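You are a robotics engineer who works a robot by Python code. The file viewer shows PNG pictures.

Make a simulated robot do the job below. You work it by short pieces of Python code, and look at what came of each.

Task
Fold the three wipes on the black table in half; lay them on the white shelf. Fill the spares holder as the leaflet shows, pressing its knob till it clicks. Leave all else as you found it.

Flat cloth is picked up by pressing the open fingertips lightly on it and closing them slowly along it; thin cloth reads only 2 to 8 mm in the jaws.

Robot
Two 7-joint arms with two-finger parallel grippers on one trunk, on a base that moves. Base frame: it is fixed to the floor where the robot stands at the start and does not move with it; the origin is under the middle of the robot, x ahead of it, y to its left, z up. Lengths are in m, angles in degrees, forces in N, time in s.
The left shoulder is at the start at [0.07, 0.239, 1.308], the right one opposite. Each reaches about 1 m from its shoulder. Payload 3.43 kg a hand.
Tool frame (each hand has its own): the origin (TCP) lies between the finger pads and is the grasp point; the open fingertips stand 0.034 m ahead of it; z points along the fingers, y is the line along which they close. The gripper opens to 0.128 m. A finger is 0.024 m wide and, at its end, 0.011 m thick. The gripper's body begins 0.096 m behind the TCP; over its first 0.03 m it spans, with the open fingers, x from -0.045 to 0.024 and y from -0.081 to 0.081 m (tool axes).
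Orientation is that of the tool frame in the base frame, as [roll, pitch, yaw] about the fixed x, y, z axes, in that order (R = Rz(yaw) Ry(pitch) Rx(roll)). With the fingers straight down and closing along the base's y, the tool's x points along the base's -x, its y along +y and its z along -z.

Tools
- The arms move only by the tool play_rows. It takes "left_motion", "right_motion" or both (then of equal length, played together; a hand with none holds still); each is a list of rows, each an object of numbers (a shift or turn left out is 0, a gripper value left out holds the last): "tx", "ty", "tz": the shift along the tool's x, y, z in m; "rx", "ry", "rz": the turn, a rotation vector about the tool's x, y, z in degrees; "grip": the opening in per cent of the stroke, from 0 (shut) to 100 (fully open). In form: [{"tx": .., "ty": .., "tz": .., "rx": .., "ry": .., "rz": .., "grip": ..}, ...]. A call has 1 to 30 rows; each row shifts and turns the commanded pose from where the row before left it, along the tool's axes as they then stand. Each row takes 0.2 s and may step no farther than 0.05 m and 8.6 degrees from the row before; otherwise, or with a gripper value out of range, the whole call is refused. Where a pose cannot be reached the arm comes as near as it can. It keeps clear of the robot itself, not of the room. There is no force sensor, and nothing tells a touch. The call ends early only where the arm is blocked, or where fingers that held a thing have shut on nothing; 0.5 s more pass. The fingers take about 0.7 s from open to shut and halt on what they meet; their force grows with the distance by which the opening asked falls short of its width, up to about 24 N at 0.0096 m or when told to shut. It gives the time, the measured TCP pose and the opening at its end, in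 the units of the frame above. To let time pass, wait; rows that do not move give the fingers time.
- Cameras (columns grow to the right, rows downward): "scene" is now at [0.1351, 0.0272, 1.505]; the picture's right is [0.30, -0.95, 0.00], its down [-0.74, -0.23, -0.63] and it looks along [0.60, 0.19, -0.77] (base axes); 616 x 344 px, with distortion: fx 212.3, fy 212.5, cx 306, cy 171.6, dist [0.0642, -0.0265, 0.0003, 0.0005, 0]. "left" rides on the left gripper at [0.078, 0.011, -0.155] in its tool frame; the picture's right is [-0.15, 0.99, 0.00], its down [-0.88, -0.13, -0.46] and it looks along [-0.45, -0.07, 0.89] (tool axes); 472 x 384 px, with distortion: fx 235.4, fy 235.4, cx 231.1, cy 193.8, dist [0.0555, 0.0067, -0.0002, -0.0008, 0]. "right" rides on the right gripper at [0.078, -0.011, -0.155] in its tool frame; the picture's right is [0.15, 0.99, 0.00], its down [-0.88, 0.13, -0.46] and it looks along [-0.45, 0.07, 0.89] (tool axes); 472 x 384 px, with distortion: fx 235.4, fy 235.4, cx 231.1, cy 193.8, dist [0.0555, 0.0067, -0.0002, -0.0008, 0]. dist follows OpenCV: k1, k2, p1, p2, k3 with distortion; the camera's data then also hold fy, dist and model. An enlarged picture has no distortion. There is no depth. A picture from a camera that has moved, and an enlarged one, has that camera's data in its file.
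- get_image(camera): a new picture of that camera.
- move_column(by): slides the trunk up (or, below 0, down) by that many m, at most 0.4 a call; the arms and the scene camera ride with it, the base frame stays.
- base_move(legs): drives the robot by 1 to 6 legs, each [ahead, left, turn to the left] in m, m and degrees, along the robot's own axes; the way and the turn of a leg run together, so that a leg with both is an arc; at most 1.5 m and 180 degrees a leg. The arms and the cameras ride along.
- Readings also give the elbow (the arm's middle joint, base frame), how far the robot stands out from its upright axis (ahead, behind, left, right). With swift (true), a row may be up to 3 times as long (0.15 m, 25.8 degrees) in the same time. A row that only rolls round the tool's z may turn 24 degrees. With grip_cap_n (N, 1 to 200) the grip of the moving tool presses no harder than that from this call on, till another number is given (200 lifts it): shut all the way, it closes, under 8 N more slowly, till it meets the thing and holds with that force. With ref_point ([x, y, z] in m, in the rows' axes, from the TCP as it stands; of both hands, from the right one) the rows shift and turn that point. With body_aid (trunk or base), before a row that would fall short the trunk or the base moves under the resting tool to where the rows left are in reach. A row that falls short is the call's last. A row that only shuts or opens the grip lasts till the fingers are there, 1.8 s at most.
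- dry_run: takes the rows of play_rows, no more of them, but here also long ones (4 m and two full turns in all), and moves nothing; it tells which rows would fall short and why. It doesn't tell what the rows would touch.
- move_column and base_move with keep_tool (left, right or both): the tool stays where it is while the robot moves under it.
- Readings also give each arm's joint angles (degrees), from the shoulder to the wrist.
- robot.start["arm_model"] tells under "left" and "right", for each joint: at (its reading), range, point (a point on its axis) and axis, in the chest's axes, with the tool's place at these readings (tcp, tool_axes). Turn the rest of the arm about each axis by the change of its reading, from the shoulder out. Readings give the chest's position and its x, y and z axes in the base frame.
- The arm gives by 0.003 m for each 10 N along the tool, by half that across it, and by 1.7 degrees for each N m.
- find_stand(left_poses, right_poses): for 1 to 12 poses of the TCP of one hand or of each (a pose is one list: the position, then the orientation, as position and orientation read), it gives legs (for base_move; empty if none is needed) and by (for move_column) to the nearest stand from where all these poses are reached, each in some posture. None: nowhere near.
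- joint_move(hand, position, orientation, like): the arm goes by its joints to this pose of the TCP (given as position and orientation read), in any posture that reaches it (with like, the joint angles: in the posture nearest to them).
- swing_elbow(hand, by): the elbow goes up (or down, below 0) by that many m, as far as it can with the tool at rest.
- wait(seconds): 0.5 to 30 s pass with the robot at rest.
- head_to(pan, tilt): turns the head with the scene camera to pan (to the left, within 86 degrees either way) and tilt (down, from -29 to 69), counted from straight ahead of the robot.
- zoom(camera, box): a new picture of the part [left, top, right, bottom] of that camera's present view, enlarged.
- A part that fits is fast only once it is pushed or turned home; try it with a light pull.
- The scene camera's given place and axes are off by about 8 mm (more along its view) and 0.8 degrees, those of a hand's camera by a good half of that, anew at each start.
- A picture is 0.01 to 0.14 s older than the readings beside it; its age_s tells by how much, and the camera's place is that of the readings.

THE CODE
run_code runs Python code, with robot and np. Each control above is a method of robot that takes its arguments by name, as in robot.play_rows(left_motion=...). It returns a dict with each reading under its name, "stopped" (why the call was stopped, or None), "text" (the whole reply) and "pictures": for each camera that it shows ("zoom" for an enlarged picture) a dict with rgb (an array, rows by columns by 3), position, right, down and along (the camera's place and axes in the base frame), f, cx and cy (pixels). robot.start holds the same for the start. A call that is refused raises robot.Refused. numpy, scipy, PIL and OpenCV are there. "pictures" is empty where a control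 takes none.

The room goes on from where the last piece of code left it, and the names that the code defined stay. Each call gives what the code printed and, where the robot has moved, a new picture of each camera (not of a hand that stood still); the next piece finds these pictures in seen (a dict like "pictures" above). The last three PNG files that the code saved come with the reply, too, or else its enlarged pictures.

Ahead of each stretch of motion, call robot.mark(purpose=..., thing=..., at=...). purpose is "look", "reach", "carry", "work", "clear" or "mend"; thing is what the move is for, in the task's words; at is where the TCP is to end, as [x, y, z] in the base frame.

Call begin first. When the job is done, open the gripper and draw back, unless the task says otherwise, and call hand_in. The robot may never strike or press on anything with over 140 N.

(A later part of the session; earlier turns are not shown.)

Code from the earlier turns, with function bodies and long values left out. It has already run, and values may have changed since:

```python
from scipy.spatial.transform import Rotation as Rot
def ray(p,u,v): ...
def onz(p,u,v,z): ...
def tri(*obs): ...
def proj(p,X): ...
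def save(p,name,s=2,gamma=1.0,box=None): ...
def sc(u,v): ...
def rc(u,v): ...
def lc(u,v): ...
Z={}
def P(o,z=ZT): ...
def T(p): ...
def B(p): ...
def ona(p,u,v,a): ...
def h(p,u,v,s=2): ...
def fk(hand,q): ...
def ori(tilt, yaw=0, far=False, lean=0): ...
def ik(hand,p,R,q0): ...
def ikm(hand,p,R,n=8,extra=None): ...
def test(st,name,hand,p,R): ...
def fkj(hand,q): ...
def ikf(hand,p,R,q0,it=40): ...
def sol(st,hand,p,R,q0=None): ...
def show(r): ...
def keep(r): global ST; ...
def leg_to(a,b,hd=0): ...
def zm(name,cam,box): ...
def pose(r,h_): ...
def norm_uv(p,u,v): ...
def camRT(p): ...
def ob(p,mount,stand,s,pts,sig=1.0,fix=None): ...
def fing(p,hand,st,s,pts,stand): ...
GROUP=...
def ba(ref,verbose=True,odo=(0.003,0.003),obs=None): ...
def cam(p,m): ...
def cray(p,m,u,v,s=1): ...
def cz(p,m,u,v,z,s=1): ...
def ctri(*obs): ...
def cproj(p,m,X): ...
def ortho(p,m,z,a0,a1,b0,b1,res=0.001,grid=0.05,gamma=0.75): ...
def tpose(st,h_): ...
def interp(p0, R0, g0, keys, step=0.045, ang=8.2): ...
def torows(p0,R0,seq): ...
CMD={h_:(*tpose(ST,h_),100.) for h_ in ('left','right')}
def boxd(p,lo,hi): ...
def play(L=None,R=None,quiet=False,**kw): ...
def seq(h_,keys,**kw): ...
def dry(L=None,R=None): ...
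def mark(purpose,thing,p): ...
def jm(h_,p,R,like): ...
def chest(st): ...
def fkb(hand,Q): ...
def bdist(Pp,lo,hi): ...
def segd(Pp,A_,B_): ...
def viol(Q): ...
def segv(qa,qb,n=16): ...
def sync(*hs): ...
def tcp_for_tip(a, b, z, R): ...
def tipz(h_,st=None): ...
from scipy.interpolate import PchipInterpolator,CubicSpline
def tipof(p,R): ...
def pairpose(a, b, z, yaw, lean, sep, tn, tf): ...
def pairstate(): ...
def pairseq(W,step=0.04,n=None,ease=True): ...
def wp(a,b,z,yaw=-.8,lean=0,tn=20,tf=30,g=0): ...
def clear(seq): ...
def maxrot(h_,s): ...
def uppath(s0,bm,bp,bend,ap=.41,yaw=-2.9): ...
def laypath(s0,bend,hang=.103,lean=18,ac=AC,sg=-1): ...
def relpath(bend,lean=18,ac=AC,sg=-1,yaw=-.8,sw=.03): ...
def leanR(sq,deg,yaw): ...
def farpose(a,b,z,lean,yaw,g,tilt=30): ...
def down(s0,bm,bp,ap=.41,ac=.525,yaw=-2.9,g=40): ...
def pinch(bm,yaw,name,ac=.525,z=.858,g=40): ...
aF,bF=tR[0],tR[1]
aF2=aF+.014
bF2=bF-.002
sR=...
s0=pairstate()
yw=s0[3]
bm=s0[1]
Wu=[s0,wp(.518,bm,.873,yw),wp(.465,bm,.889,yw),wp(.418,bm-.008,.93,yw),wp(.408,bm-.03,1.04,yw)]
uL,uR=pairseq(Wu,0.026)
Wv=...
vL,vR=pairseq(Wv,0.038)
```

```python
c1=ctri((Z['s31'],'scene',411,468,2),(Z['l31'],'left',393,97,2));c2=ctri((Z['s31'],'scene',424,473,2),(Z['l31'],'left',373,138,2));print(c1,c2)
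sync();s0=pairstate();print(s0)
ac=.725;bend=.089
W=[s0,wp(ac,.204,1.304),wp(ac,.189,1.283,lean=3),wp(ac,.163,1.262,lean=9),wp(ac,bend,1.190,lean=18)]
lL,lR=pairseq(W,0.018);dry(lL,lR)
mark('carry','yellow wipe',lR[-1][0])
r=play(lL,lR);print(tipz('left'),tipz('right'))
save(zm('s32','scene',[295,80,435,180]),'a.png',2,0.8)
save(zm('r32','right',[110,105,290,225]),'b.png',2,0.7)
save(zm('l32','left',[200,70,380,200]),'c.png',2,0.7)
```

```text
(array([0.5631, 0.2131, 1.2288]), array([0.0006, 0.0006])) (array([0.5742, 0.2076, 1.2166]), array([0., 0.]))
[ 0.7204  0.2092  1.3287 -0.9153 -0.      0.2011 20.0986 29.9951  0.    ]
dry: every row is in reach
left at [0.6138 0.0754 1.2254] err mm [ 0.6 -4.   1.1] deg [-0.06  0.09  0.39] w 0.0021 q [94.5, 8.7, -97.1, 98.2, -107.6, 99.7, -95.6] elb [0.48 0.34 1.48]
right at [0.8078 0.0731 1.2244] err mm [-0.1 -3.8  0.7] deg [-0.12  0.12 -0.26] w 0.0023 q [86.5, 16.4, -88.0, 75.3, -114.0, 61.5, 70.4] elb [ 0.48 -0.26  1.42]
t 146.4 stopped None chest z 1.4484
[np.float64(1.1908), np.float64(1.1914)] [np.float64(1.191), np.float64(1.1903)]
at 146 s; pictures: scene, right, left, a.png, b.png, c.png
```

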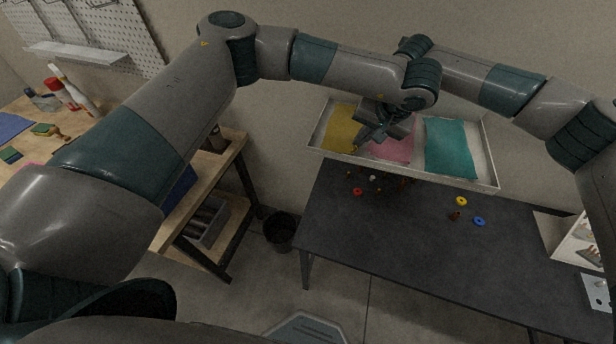

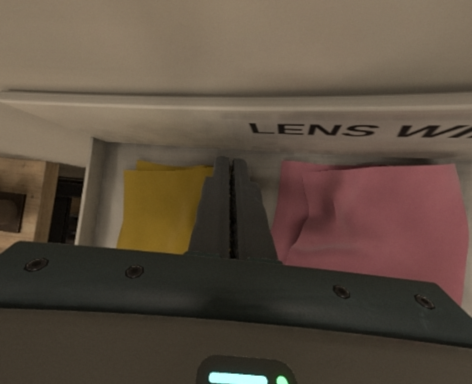

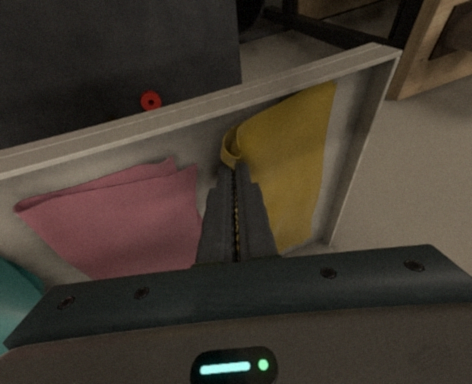

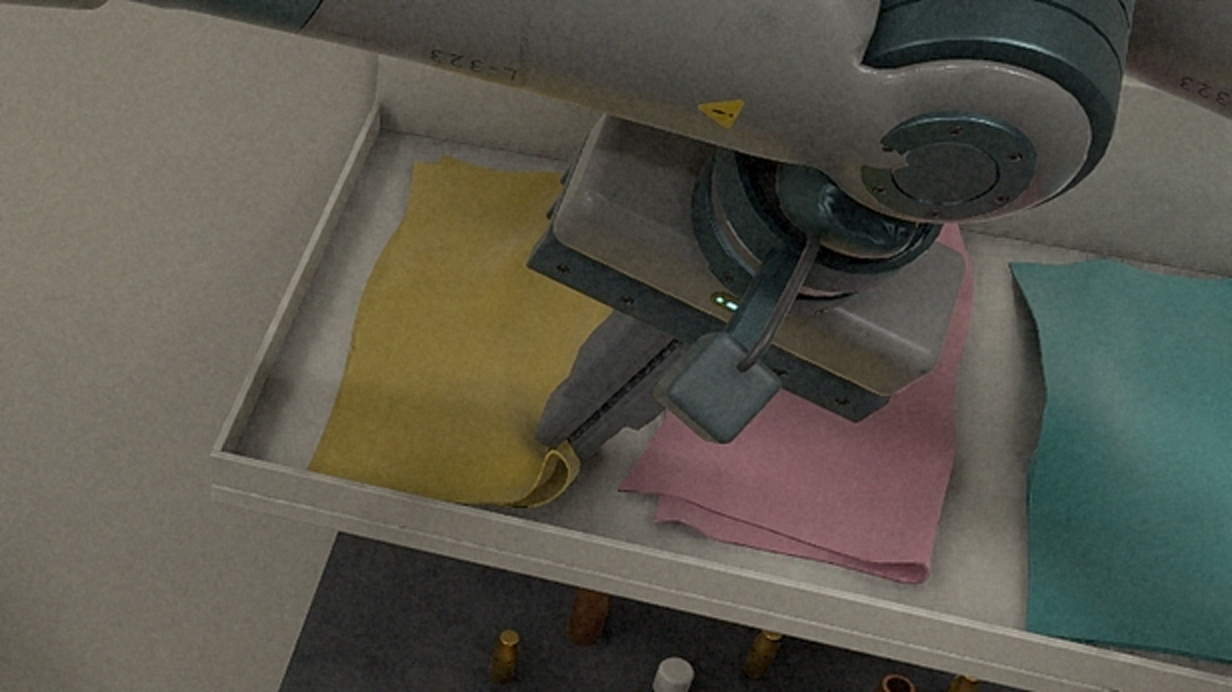

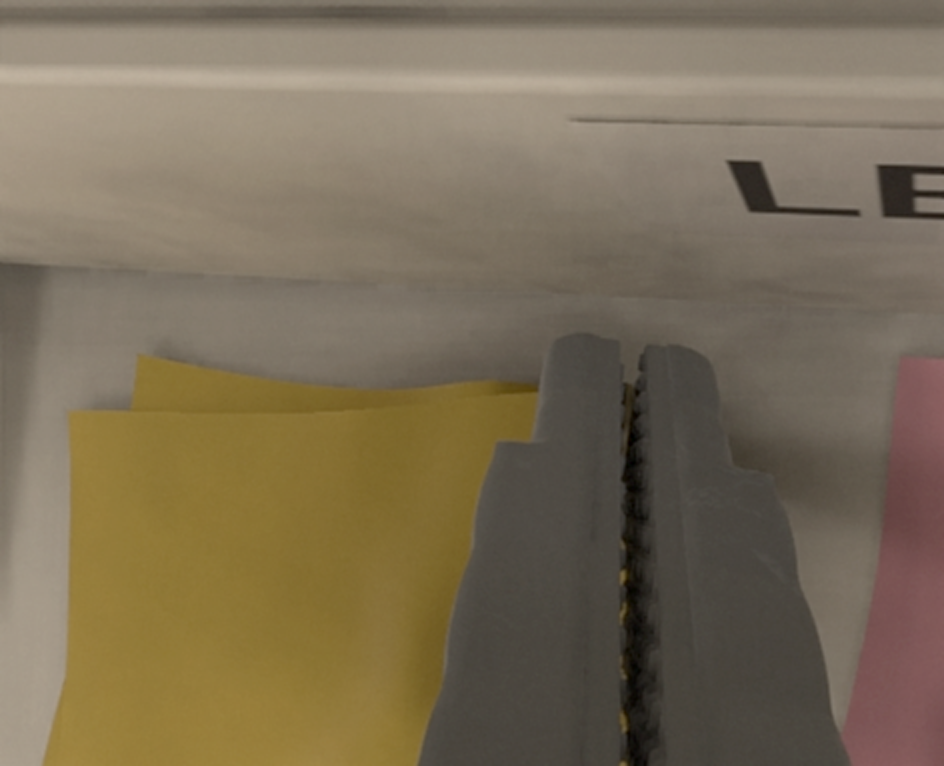

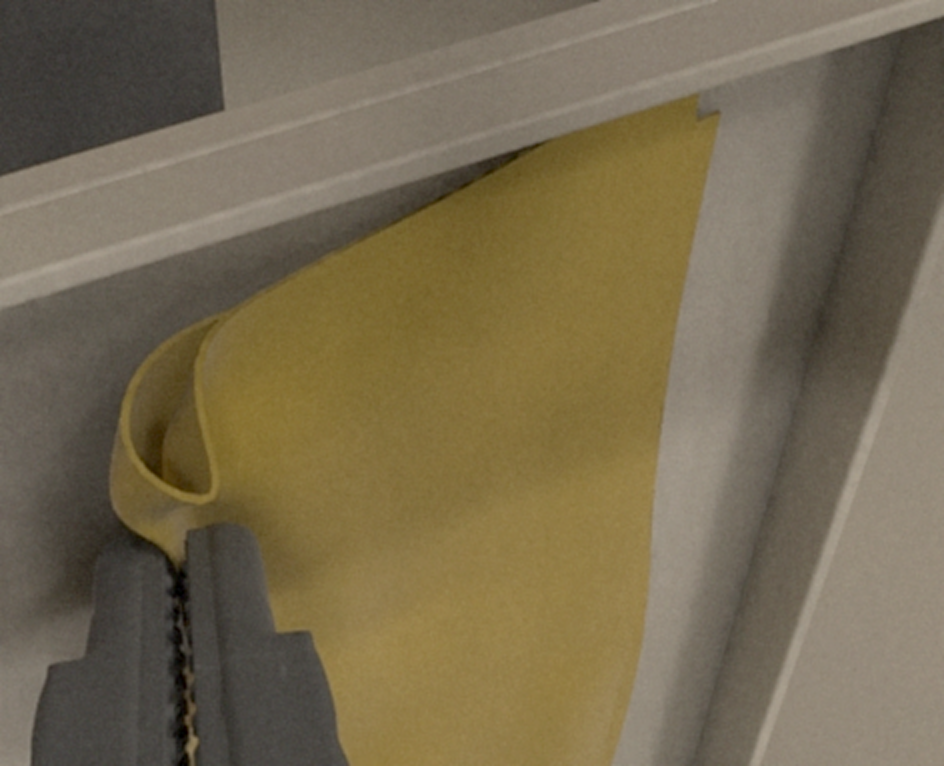

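```python
L=[];R=[];bend=.089
for v in [wp(ac,bend+.001,1.192,-.8,18,g=10),wp(ac,bend-.003,1.195,-.8,18,g=14),wp(ac,bend-.016,1.198,-.8,18,g=14),wp(ac,bend-.030,1.204,-.8,18,g=14),wp(ac-.002,bend-.042,1.222,-.8,18,g=16),wp(ac-.012,bend-.046,1.245,-.8,14,g=25),wp(ac-.042,bend-.050,1.262,-.8,10,g=35)]:
    l_,r_=pairpose(*v[:8]);L.append((*l_,v[8]));R.append((*r_,v[8]))
mark('clear','yellow wipe',R[-1][0])
r=play(L,R)
save(zm('s33','scene',[295,80,435,180]),'a.png',2,0.8)
save(zm('r33','right',[90,90,290,240]),'b.png',2,0.7)
save(zm('l33','left',[200,70,400,270]),'c.png',2,0.7)
```

```text
left at [0.5709 0.0314 1.299 ] err mm [-0.3 -2.9  1.5] deg [-0.01  0.18  0.31] w 0.0452 q [100.6, 7.6, -91.0, 103.2, -99.3, 98.9, -88.7] elb [0.48 0.33 1.53]
right at [0.7651 0.0299 1.2985] err mm [-0.9 -1.8  1.6] deg [ 0.14 -0.22 -0.08] w 0.045 q [94.9, 21.6, -89.2, 87.0, -110.9, 72.8, 73.0] elb [ 0.47 -0.3   1.48]
t 149.4 stopped None chest z 1.4479
at 149 s; pictures: scene, right, left, a.png, b.png, c.png
```

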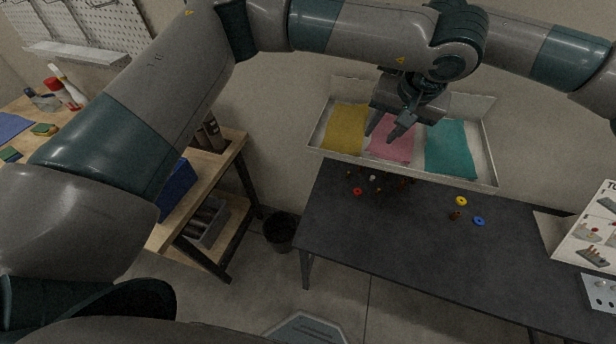

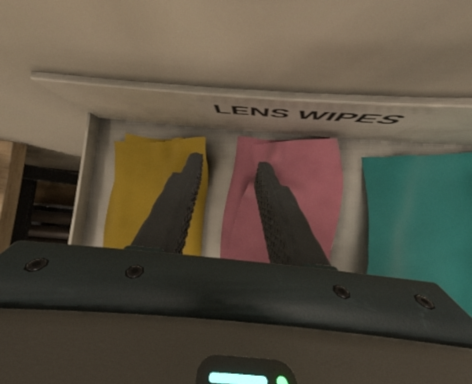

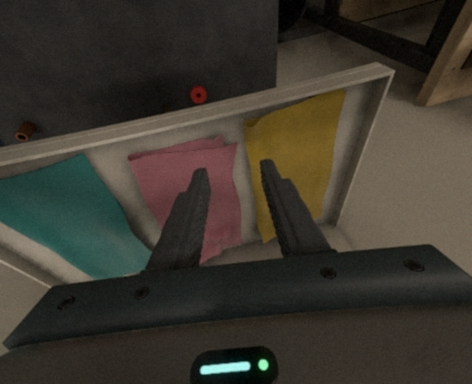

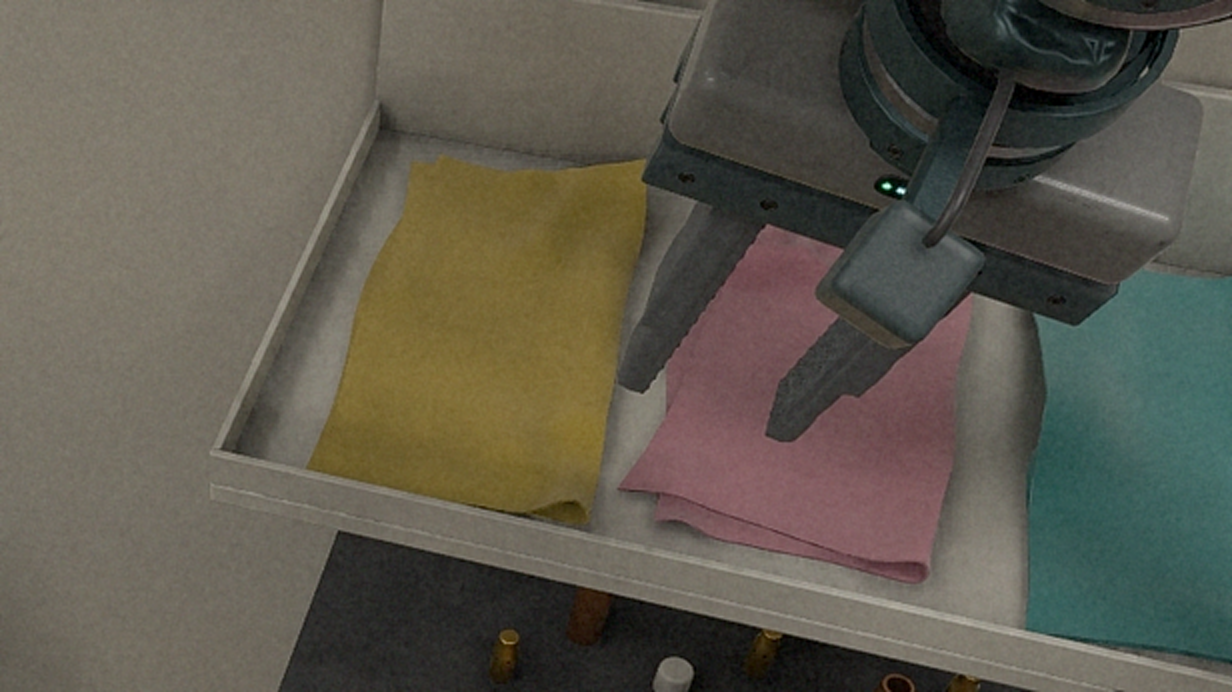

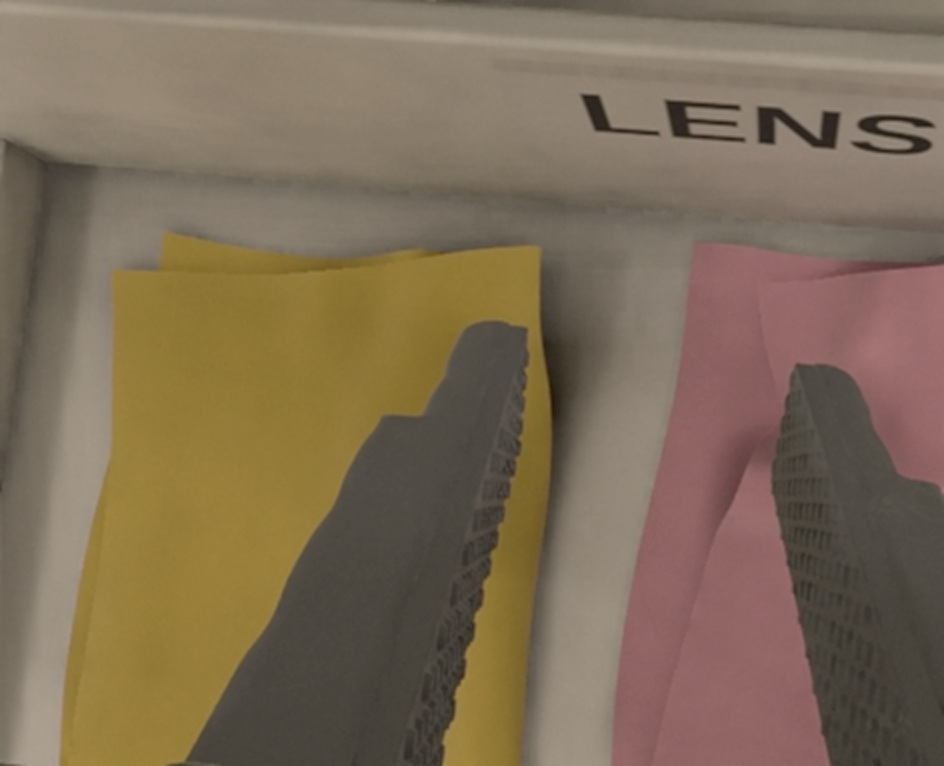

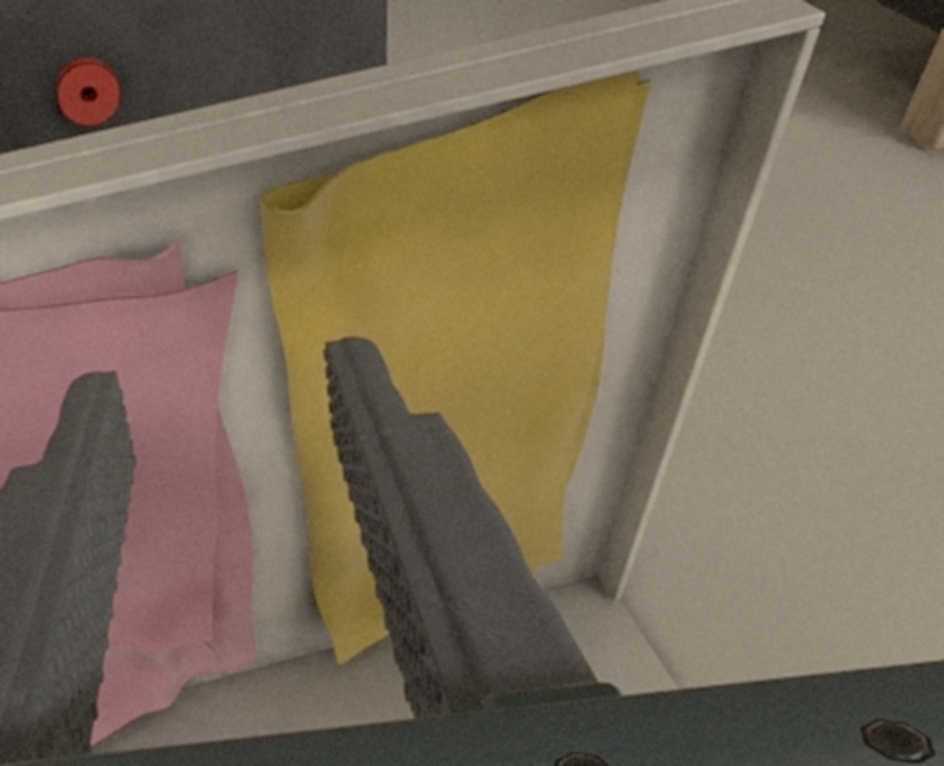

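```python
print('yellow far crease',ctri((Z['r33'],'right',540,246,2),(Z['l33'],'left',338,663,2)))
print('pink far crease',ctri((Z['r22'],'right',756,158,2),(seen['right'],'right',338,138),(Z['s31'],'scene',897,323,2)))
print('yellow corners',cz(Z['r33'],'right',113,270,1.181,2),cz(Z['r33'],'right',166,233,1.179,2))
save(zm('s34','scene',[335,155,425,205]),'a.png',2,0.55)
save(zm('r34','right',[225,115,385,235]),'b.png',2,0.7)
```

```text
yellow far crease (array([0.8302, 0.0755, 1.1961]), array([0., 0.]))
pink far crease (array([ 0.8368, -0.069 ,  1.2011]), array([0.0012, 0.0021, 0.0031]))
yellow corners [0.8196 0.1952 1.181 ] [0.8313 0.1827 1.179 ]
at 149 s; pictures: a.png, b.png
```

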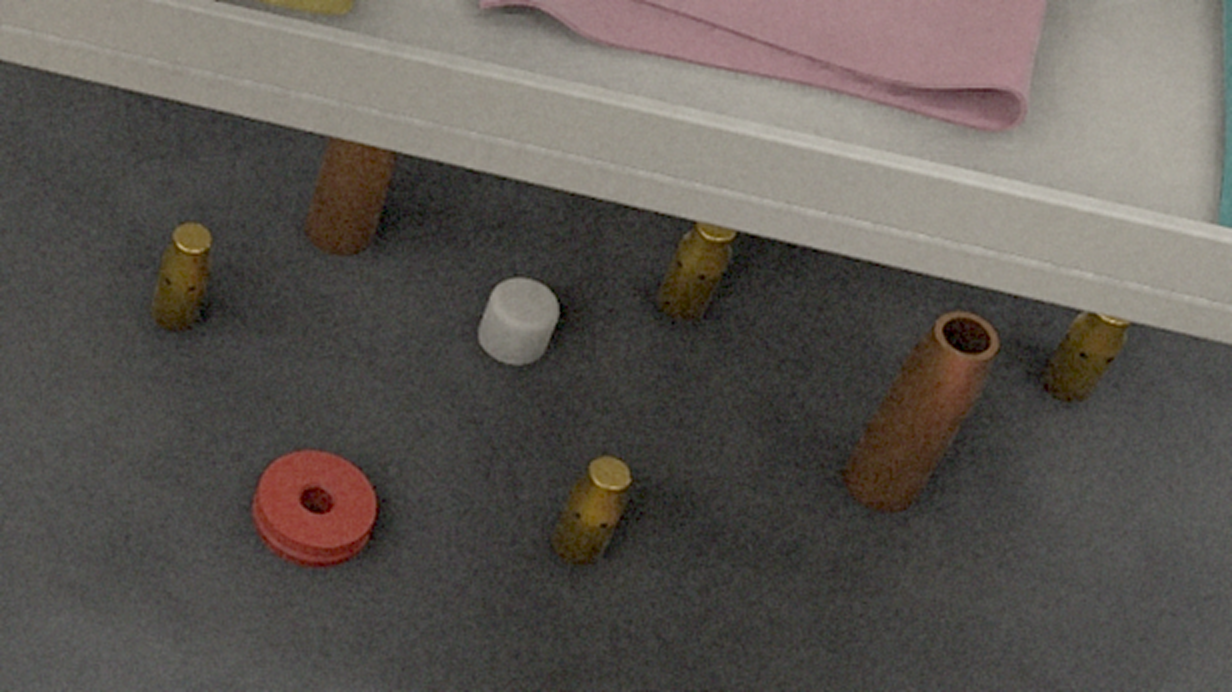

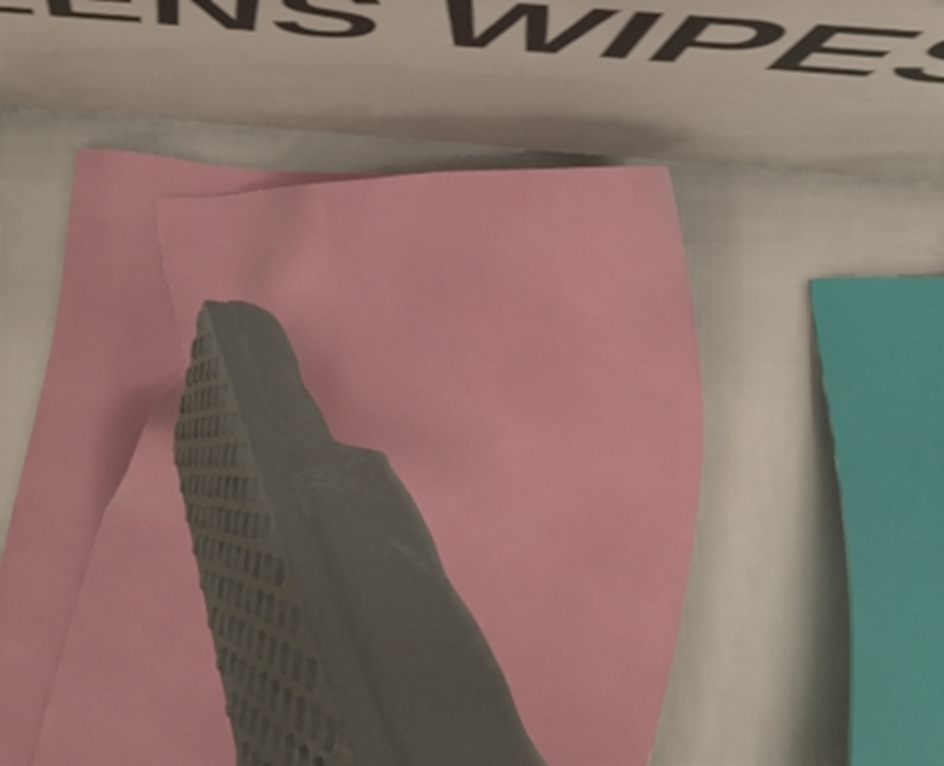

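```python
ob(Z['s34'],'scene',3,2,dict(d1=(192,238),wh=(523,300),d3=(609,472),nL=(965,335),red=(316,498)),1)
ob(Z['r24'],'right',3,2,dict(red=(634,145)),0.8)
ob(Z['r28'],'right',3,3,dict(red=(908,228),d3=(1389,137)),0.8)
ob(Z['r26'],'right',3,2,dict(red=(626,46)),0.8)
ob(Z['r8'],'right',2,1,dict(nS=(412,108),yel=(429,24)),0.6)
ob(Z['l20'],'left',3,2,dict(red=(541,13),d3=(396,105)),0.8)
ob(Z['l12'],'left',3,3,dict(red=(200,124)),0.8)
ob(Z['s11'],'scene',3,2,dict(sTL=(360,72),sTR=(1157,194),sBL=(352,170),sBR=(1086,293),sFR=(1175,631),sFL=(232,420),sFRb=(1139,663),d1=(445,554),wh=(565,577),nL=(724,588),d3=(597,639),red=(490,647)),1.2)
ob(Z['hold1'],'scene',1,2,dict(pg1=(299,146),pg2=(431,181),pg3=(567,217),h1=(254,278),h2=(360,308),h3=(469,339),h4=(581,370),pinb=(833,378)),1)
GROUP.update(h1='hold',h2='hold',h3='hold',h4='hold',pinb='hold',pg1='peg',pg2='peg',pg3='peg')
z3=[v for v in Z.values()]
import glob
ba(3,verbose=['red','d1','d2','d3','d4','nL','nM','nS','wh','yel','blue','h1','h2','h3','h4','pinb','hFL','hNR'])
st=[.03,-.10,1.14,0]
for n,p,yw_ in (('d1',[.746,.089,.89],22),('nM',[.80,.043,.90],15),('d2',[.80,-.07,.89],10),('d4',[.80,-.19,.89],0),('nL',[.747,-.137,.905],8),('nS',[.672,-.335,.89],0),('yel',[.76,-.373,.88],0),('blue',[.68,-.42,.88],0),('out',[.5,-.3,.95],0),('mid',[.48,-.5,.98],0),('peg',[.548,-.72,.93],0),('hole',[.485,-.84,.92],0),('pin',[.51,-.93,.92],-10)):
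    s_=sol(st,'right',p,ori(45,yw_,True));print(n,s_[0].round(0),round(s_[2]),s_[3].round(2))
s_=sol(st,'left',[.43,.26,1.03],ori(20,0));print(s_)
```

```text
rms 0.45 bad []
scene [ 0.0065 -0.001   0.0021 -0.0111 -0.0034  0.0125] [0.0012 0.0013 0.0008 0.0015 0.0014 0.0009]
left [-0.0041 -0.004  -0.0018 -0.0053  0.0039 -0.0019] [0.0004 0.0004 0.0005 0.0013 0.0013 0.0013]
right [ 0.0011  0.0008  0.0061 -0.0108  0.0014  0.0113] [0.0004 0.0004 0.0005 0.0014 0.0011 0.0011]
{0: array([-0.0007, -0.0012, -0.0006]), 1: array([ 0.0005, -0.0002, -0.0001]), 2: array([ 0.0004, -0.0001,  0.0004])}
{'cloth': (np.float64(0.8586), np.float64(0.0005)), 'dif': (np.float64(0.8983), np.float64(0.0009)), 'hold': (np.float64(0.8819), np.float64(0.0058)), 'peg': (np.float64(0.8633), np.float64(0.4014)), 'rim': (np.float64(1.1951), np.float64(0.0009)), 'rol': (np.float64(0.8687), np.float64(0.0007)), 'sfl': (np.float64(1.1788), np.float64(0.0018)), 'stop': (np.float64(1.2671), np.float64(0.001))}
blue [ 0.6822 -0.4232  0.8686] [0.0009 0.0007 0.0008]
d1 [0.7475 0.0886 0.8983] [0.001  0.0006 0.001 ]
d2 [ 0.8008 -0.0711  0.8983] [0.0013 0.0007 0.001 ]
d3 [ 0.6947 -0.0478  0.8983] [0.0006 0.0004 0.0008]
d4 [ 0.8034 -0.1925  0.8983] [0.0012 0.0007 0.001 ]
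h1 [ 0.4875 -0.7202  0.8819] [0.0037 0.004  0.0058]
h2 [ 0.4868 -0.7601  0.8819] [0.0038 0.0043 0.0058]
h3 [ 0.486  -0.8     0.8819] [0.0038 0.0047 0.0058]
h4 [ 0.4857 -0.84    0.8819] [0.0038 0.0051 0.0058]
hFL [ 0.57   -0.6923  0.8819] [0.0044 0.0038 0.0058]
hNR [ 0.4566 -0.9886  0.8819] [0.0037 0.0065 0.0058]
nL [ 0.7472 -0.1372  0.9353] [0.0015 0.0005 0.0015]
nM [0.7999 0.0422 0.9193] [0.0029 0.0012 0.0025]
nS [ 0.6707 -0.3353  0.9025] [0.0008 0.0006 0.0006]
pinb [ 0.5124 -0.9355  0.8819] [0.0041 0.006  0.0058]
red [0.6805 0.0329 0.8689] [0.0004 0.0003 0.0008]
wh [ 0.7719 -0.0189  0.8746] [0.0017 0.0006 0.0018]
yel [ 0.7606 -0.373   0.8687] [0.0009 0.0006 0.0007]
d1 [  89.   -2. -102.   82. -134.   62.   78.] 21 [ 0.52 -0.3   1.13]
nM [  90.    0. -103.   76. -131.   61.   77.] 23 [ 0.52 -0.31  1.14]
d2 [  89.   13. -102.   88. -136.   64.   81.] 28 [ 0.52 -0.41  1.13]
d4 [  88.   25. -101.   96. -138.   69.   85.] 26 [ 0.5  -0.49  1.12]
nL [  89.   24. -100.  105. -139.   72.   85.] 25 [ 0.5  -0.48  1.13]
nS [  78.   50.  -90.  125. -146.   77.   81.] 18 [ 0.39 -0.65  1.08]
yel [  77.   49.  -88.  108. -142.   66.   70.] 22 [ 0.39 -0.64  1.08]
blue [  70.   61.  -81.  122. -144.   69.   70.] 20 [ 0.32 -0.7   1.06]
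out [  97.   47. -104.  144. -139.   98.  110.] -103 [ 0.41 -0.63  1.17]
mid [  80.   93.  -78.  144. -129.   68.   66.] -69 [ 0.11 -0.77  1.14]
peg [  70.  101.  -80.  114. -108.   36.   24.] 30 [ 0.05 -0.77  1.16]
hole [ 67. 108. -84.  99. -73.  29. -17.] 39 [ 0.   -0.76  1.18]
pin [ 68. 102. -83.  84. -73.  32. -15.] 45 [ 0.04 -0.77  1.16]
(array([ 104.7868,   79.6527,  -80.6155,  144.    ,  -86.7866,   93.2097,
       -114.2899]), np.float64(10.176654036443564), np.float64(-10.176654036443564), array([0.1986, 0.5529, 1.1749]))
at 149 s; pictures: none, as the robot has not moved
```

```python
sync()
def smooth(h_,keys,n=None,step=0.04,ang=8.0,ease=True):
    # keys: (p,R,g); flowing path through them
    K=[CMD[h_]]
    for k in keys: K.append(tuple(K[-1][i] if k[i] is None else (np.array(k[i],float) if i==0 else k[i]) for i in range(3)))
    R0=K[0][1];W=np.array([np.r_[k[0],Rot.from_matrix(k[1]@R0.T).as_rotvec(),k[2]] for k in K])
    met=lambda V:np.maximum(np.linalg.norm(np.diff(V[:,:3],axis=0),axis=1)/step,np.degrees(np.linalg.norm(np.diff(V[:,3:6],axis=0),axis=1))/ang)
    d=np.r_[0,np.cumsum(met(W)+1e-3)];f=PchipInterpolator(d,W);ss=np.linspace(0,d[-1],500);al=np.r_[0,np.cumsum(met(f(ss))+1e-6)]
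    n=n or max(1,int(np.ceil(al[-1]))+(1 if ease else 0));w=np.ones(n)
    if ease and n>2: w[0]=w[-1]=.5
    return [(v[:3],Rot.from_rotvec(v[3:6]).as_matrix()@R0,float(v[6])) for v in f(np.interp(np.cumsum(w)/w.sum()*al[-1],al,ss))]
sL=smooth('left',[([.50,.17,1.33],None,None),([.435,.42,1.368],ori(20,0),None)],n=12)
sR=smooth('right',[([.72,.03,1.31],ori(34,0,True),None),([.525,.02,1.308],ori(45,5,True),32)],n=10);sR=[CMD['right']]*2+sR
print(clear(sL),clear(sR));dry(sL,sR)
```

```text
(0.062, 'f2', 0) (0.059, 'f1', 0)
dry: every row is in reach
at 149 s; pictures: scene
```

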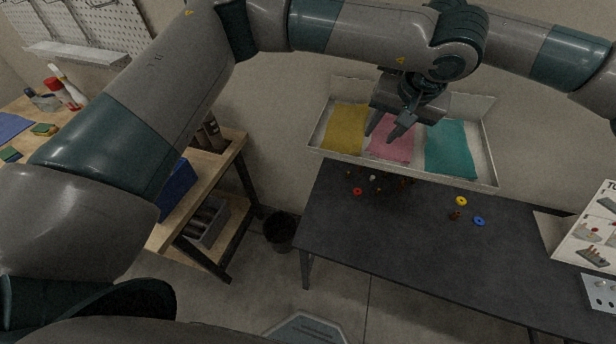

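```python
mark('clear','yellow wipe',sR[-1][0])
r=play(sL,sR)
if r['stopped'] is None:
    mark('reach','long nozzle',[.735,-.138,.917])
    r=keep(robot.base_move(legs=[leg_to(-.032,-.10,0)]));show(r);sync()
    save(zm('s35','scene',[235,75,425,185]),'a.png',2,0.8)
```

```text
left at [0.4359 0.4201 1.3668] err mm [ 0.9  0.1 -1.2] deg [-0.09 -0.3   0.17] w 0.0452 q [110.3, 73.6, -83.8, 138.4, -85.4, 93.9, -115.4] elb [0.19 0.71 1.5 ]
right at [0.5256 0.019  1.3079] err mm [ 0.6 -1.  -0.1] deg [-0.22  0.08  0.29] w 0.0421 q [100.5, 23.9, -95.5, 138.5, -127.0, 97.6, 109.0] elb [ 0.46 -0.31  1.52]
t 153.3 stopped None chest z 1.449
t 155.0 stopped None base [0.0449, -0.0904, 42.9] chest [-0.0224 -0.0937  1.4489]
  left [0.4211 0.2588 1.3651] z [ 0.345 -0.005 -0.938] y [ 0.002  1.    -0.005] w 0.0452 q [110.3, 73.6, -83.8, 138.3, -85.4, 93.8, -115.5] elb [0.18 0.54 1.5 ]
  right [ 0.5086 -0.143   1.3075] z [ 0.702  0.056 -0.71 ] y [ 0.087 -0.996  0.007] w 0.0421 q [100.5, 23.9, -95.6, 138.4, -127.0, 97.6, 109.0] elb [ 0.44 -0.48  1.52]
at 155 s; pictures: scene, right, left, a.png
```

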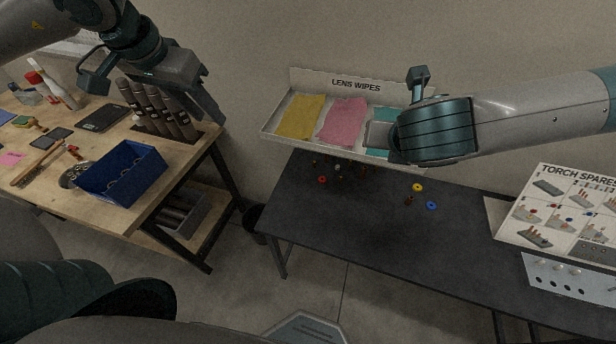

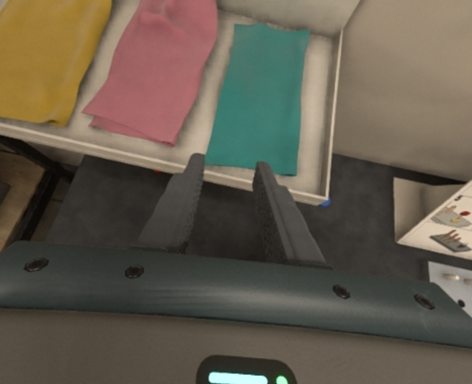

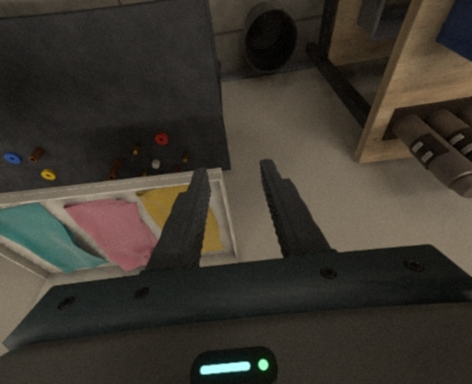

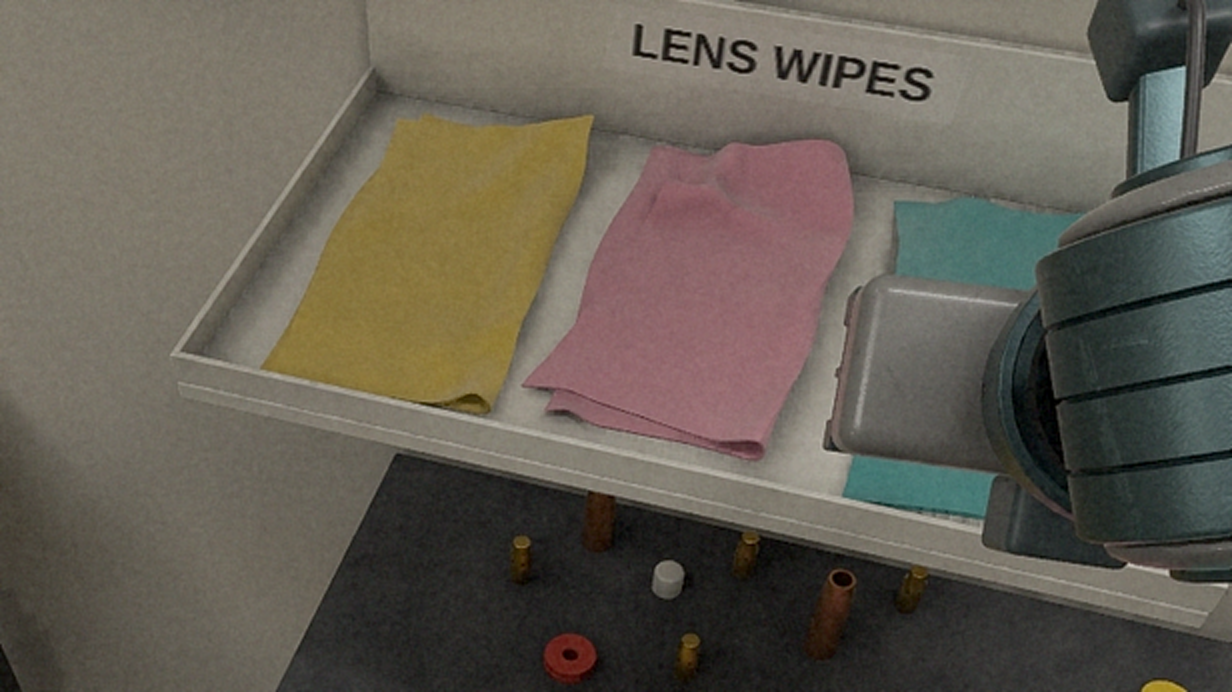

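```python
save(zm('r35','right',[70,0,250,150]),'a.png',2,0.8)
save(zm('s36','scene',[325,88,380,125]),'b.png',2,0.8)
save(zm('l35','left',[55,185,185,285]),'c.png',2,0.8)
```

```text
at 155 s; pictures: a.png, b.png, c.png
```

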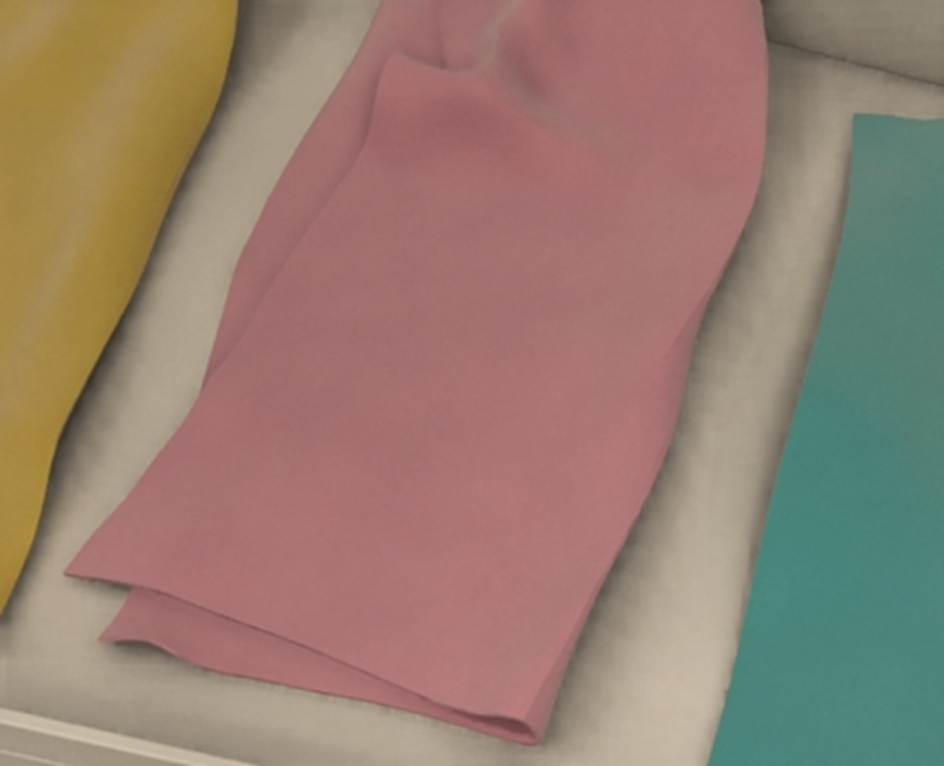

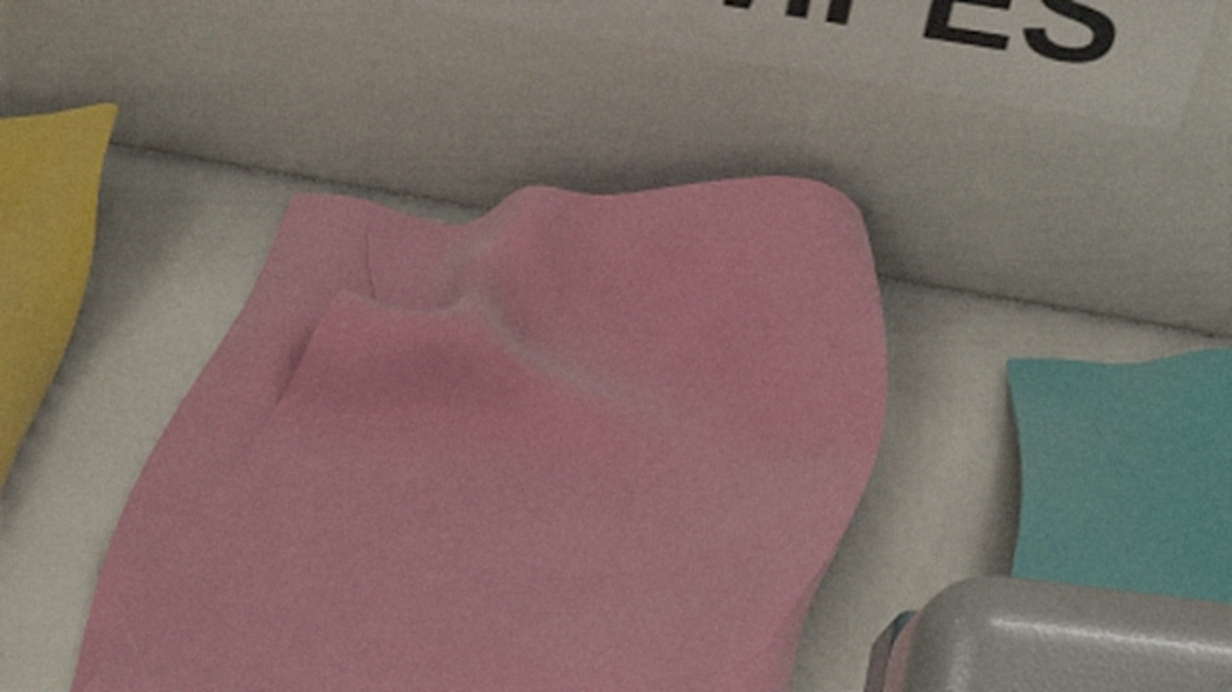

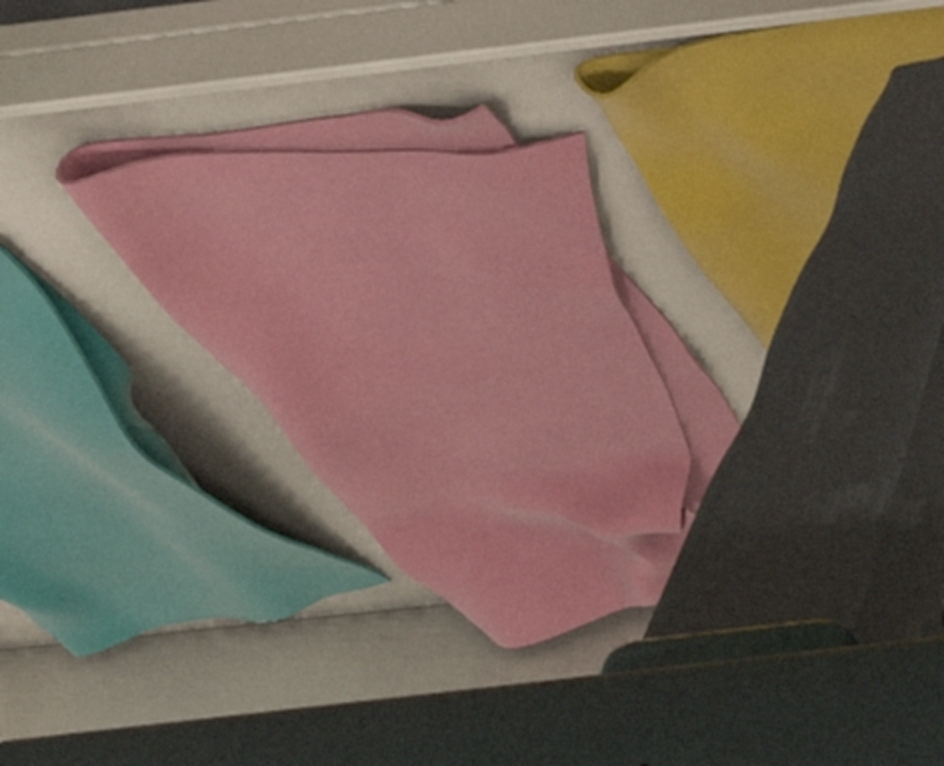

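```python
save(zm('l36','left',[30,205,120,280]),'a.png',3,0.6)
save(zm('r36','right',[195,10,325,185]),'b.png',3,0.7)
save(Z['s31']['rgb'][170:346,450:616],'c.png',5,0.7)
```

```text
at 155 s; pictures: a.png, b.png, c.png
```

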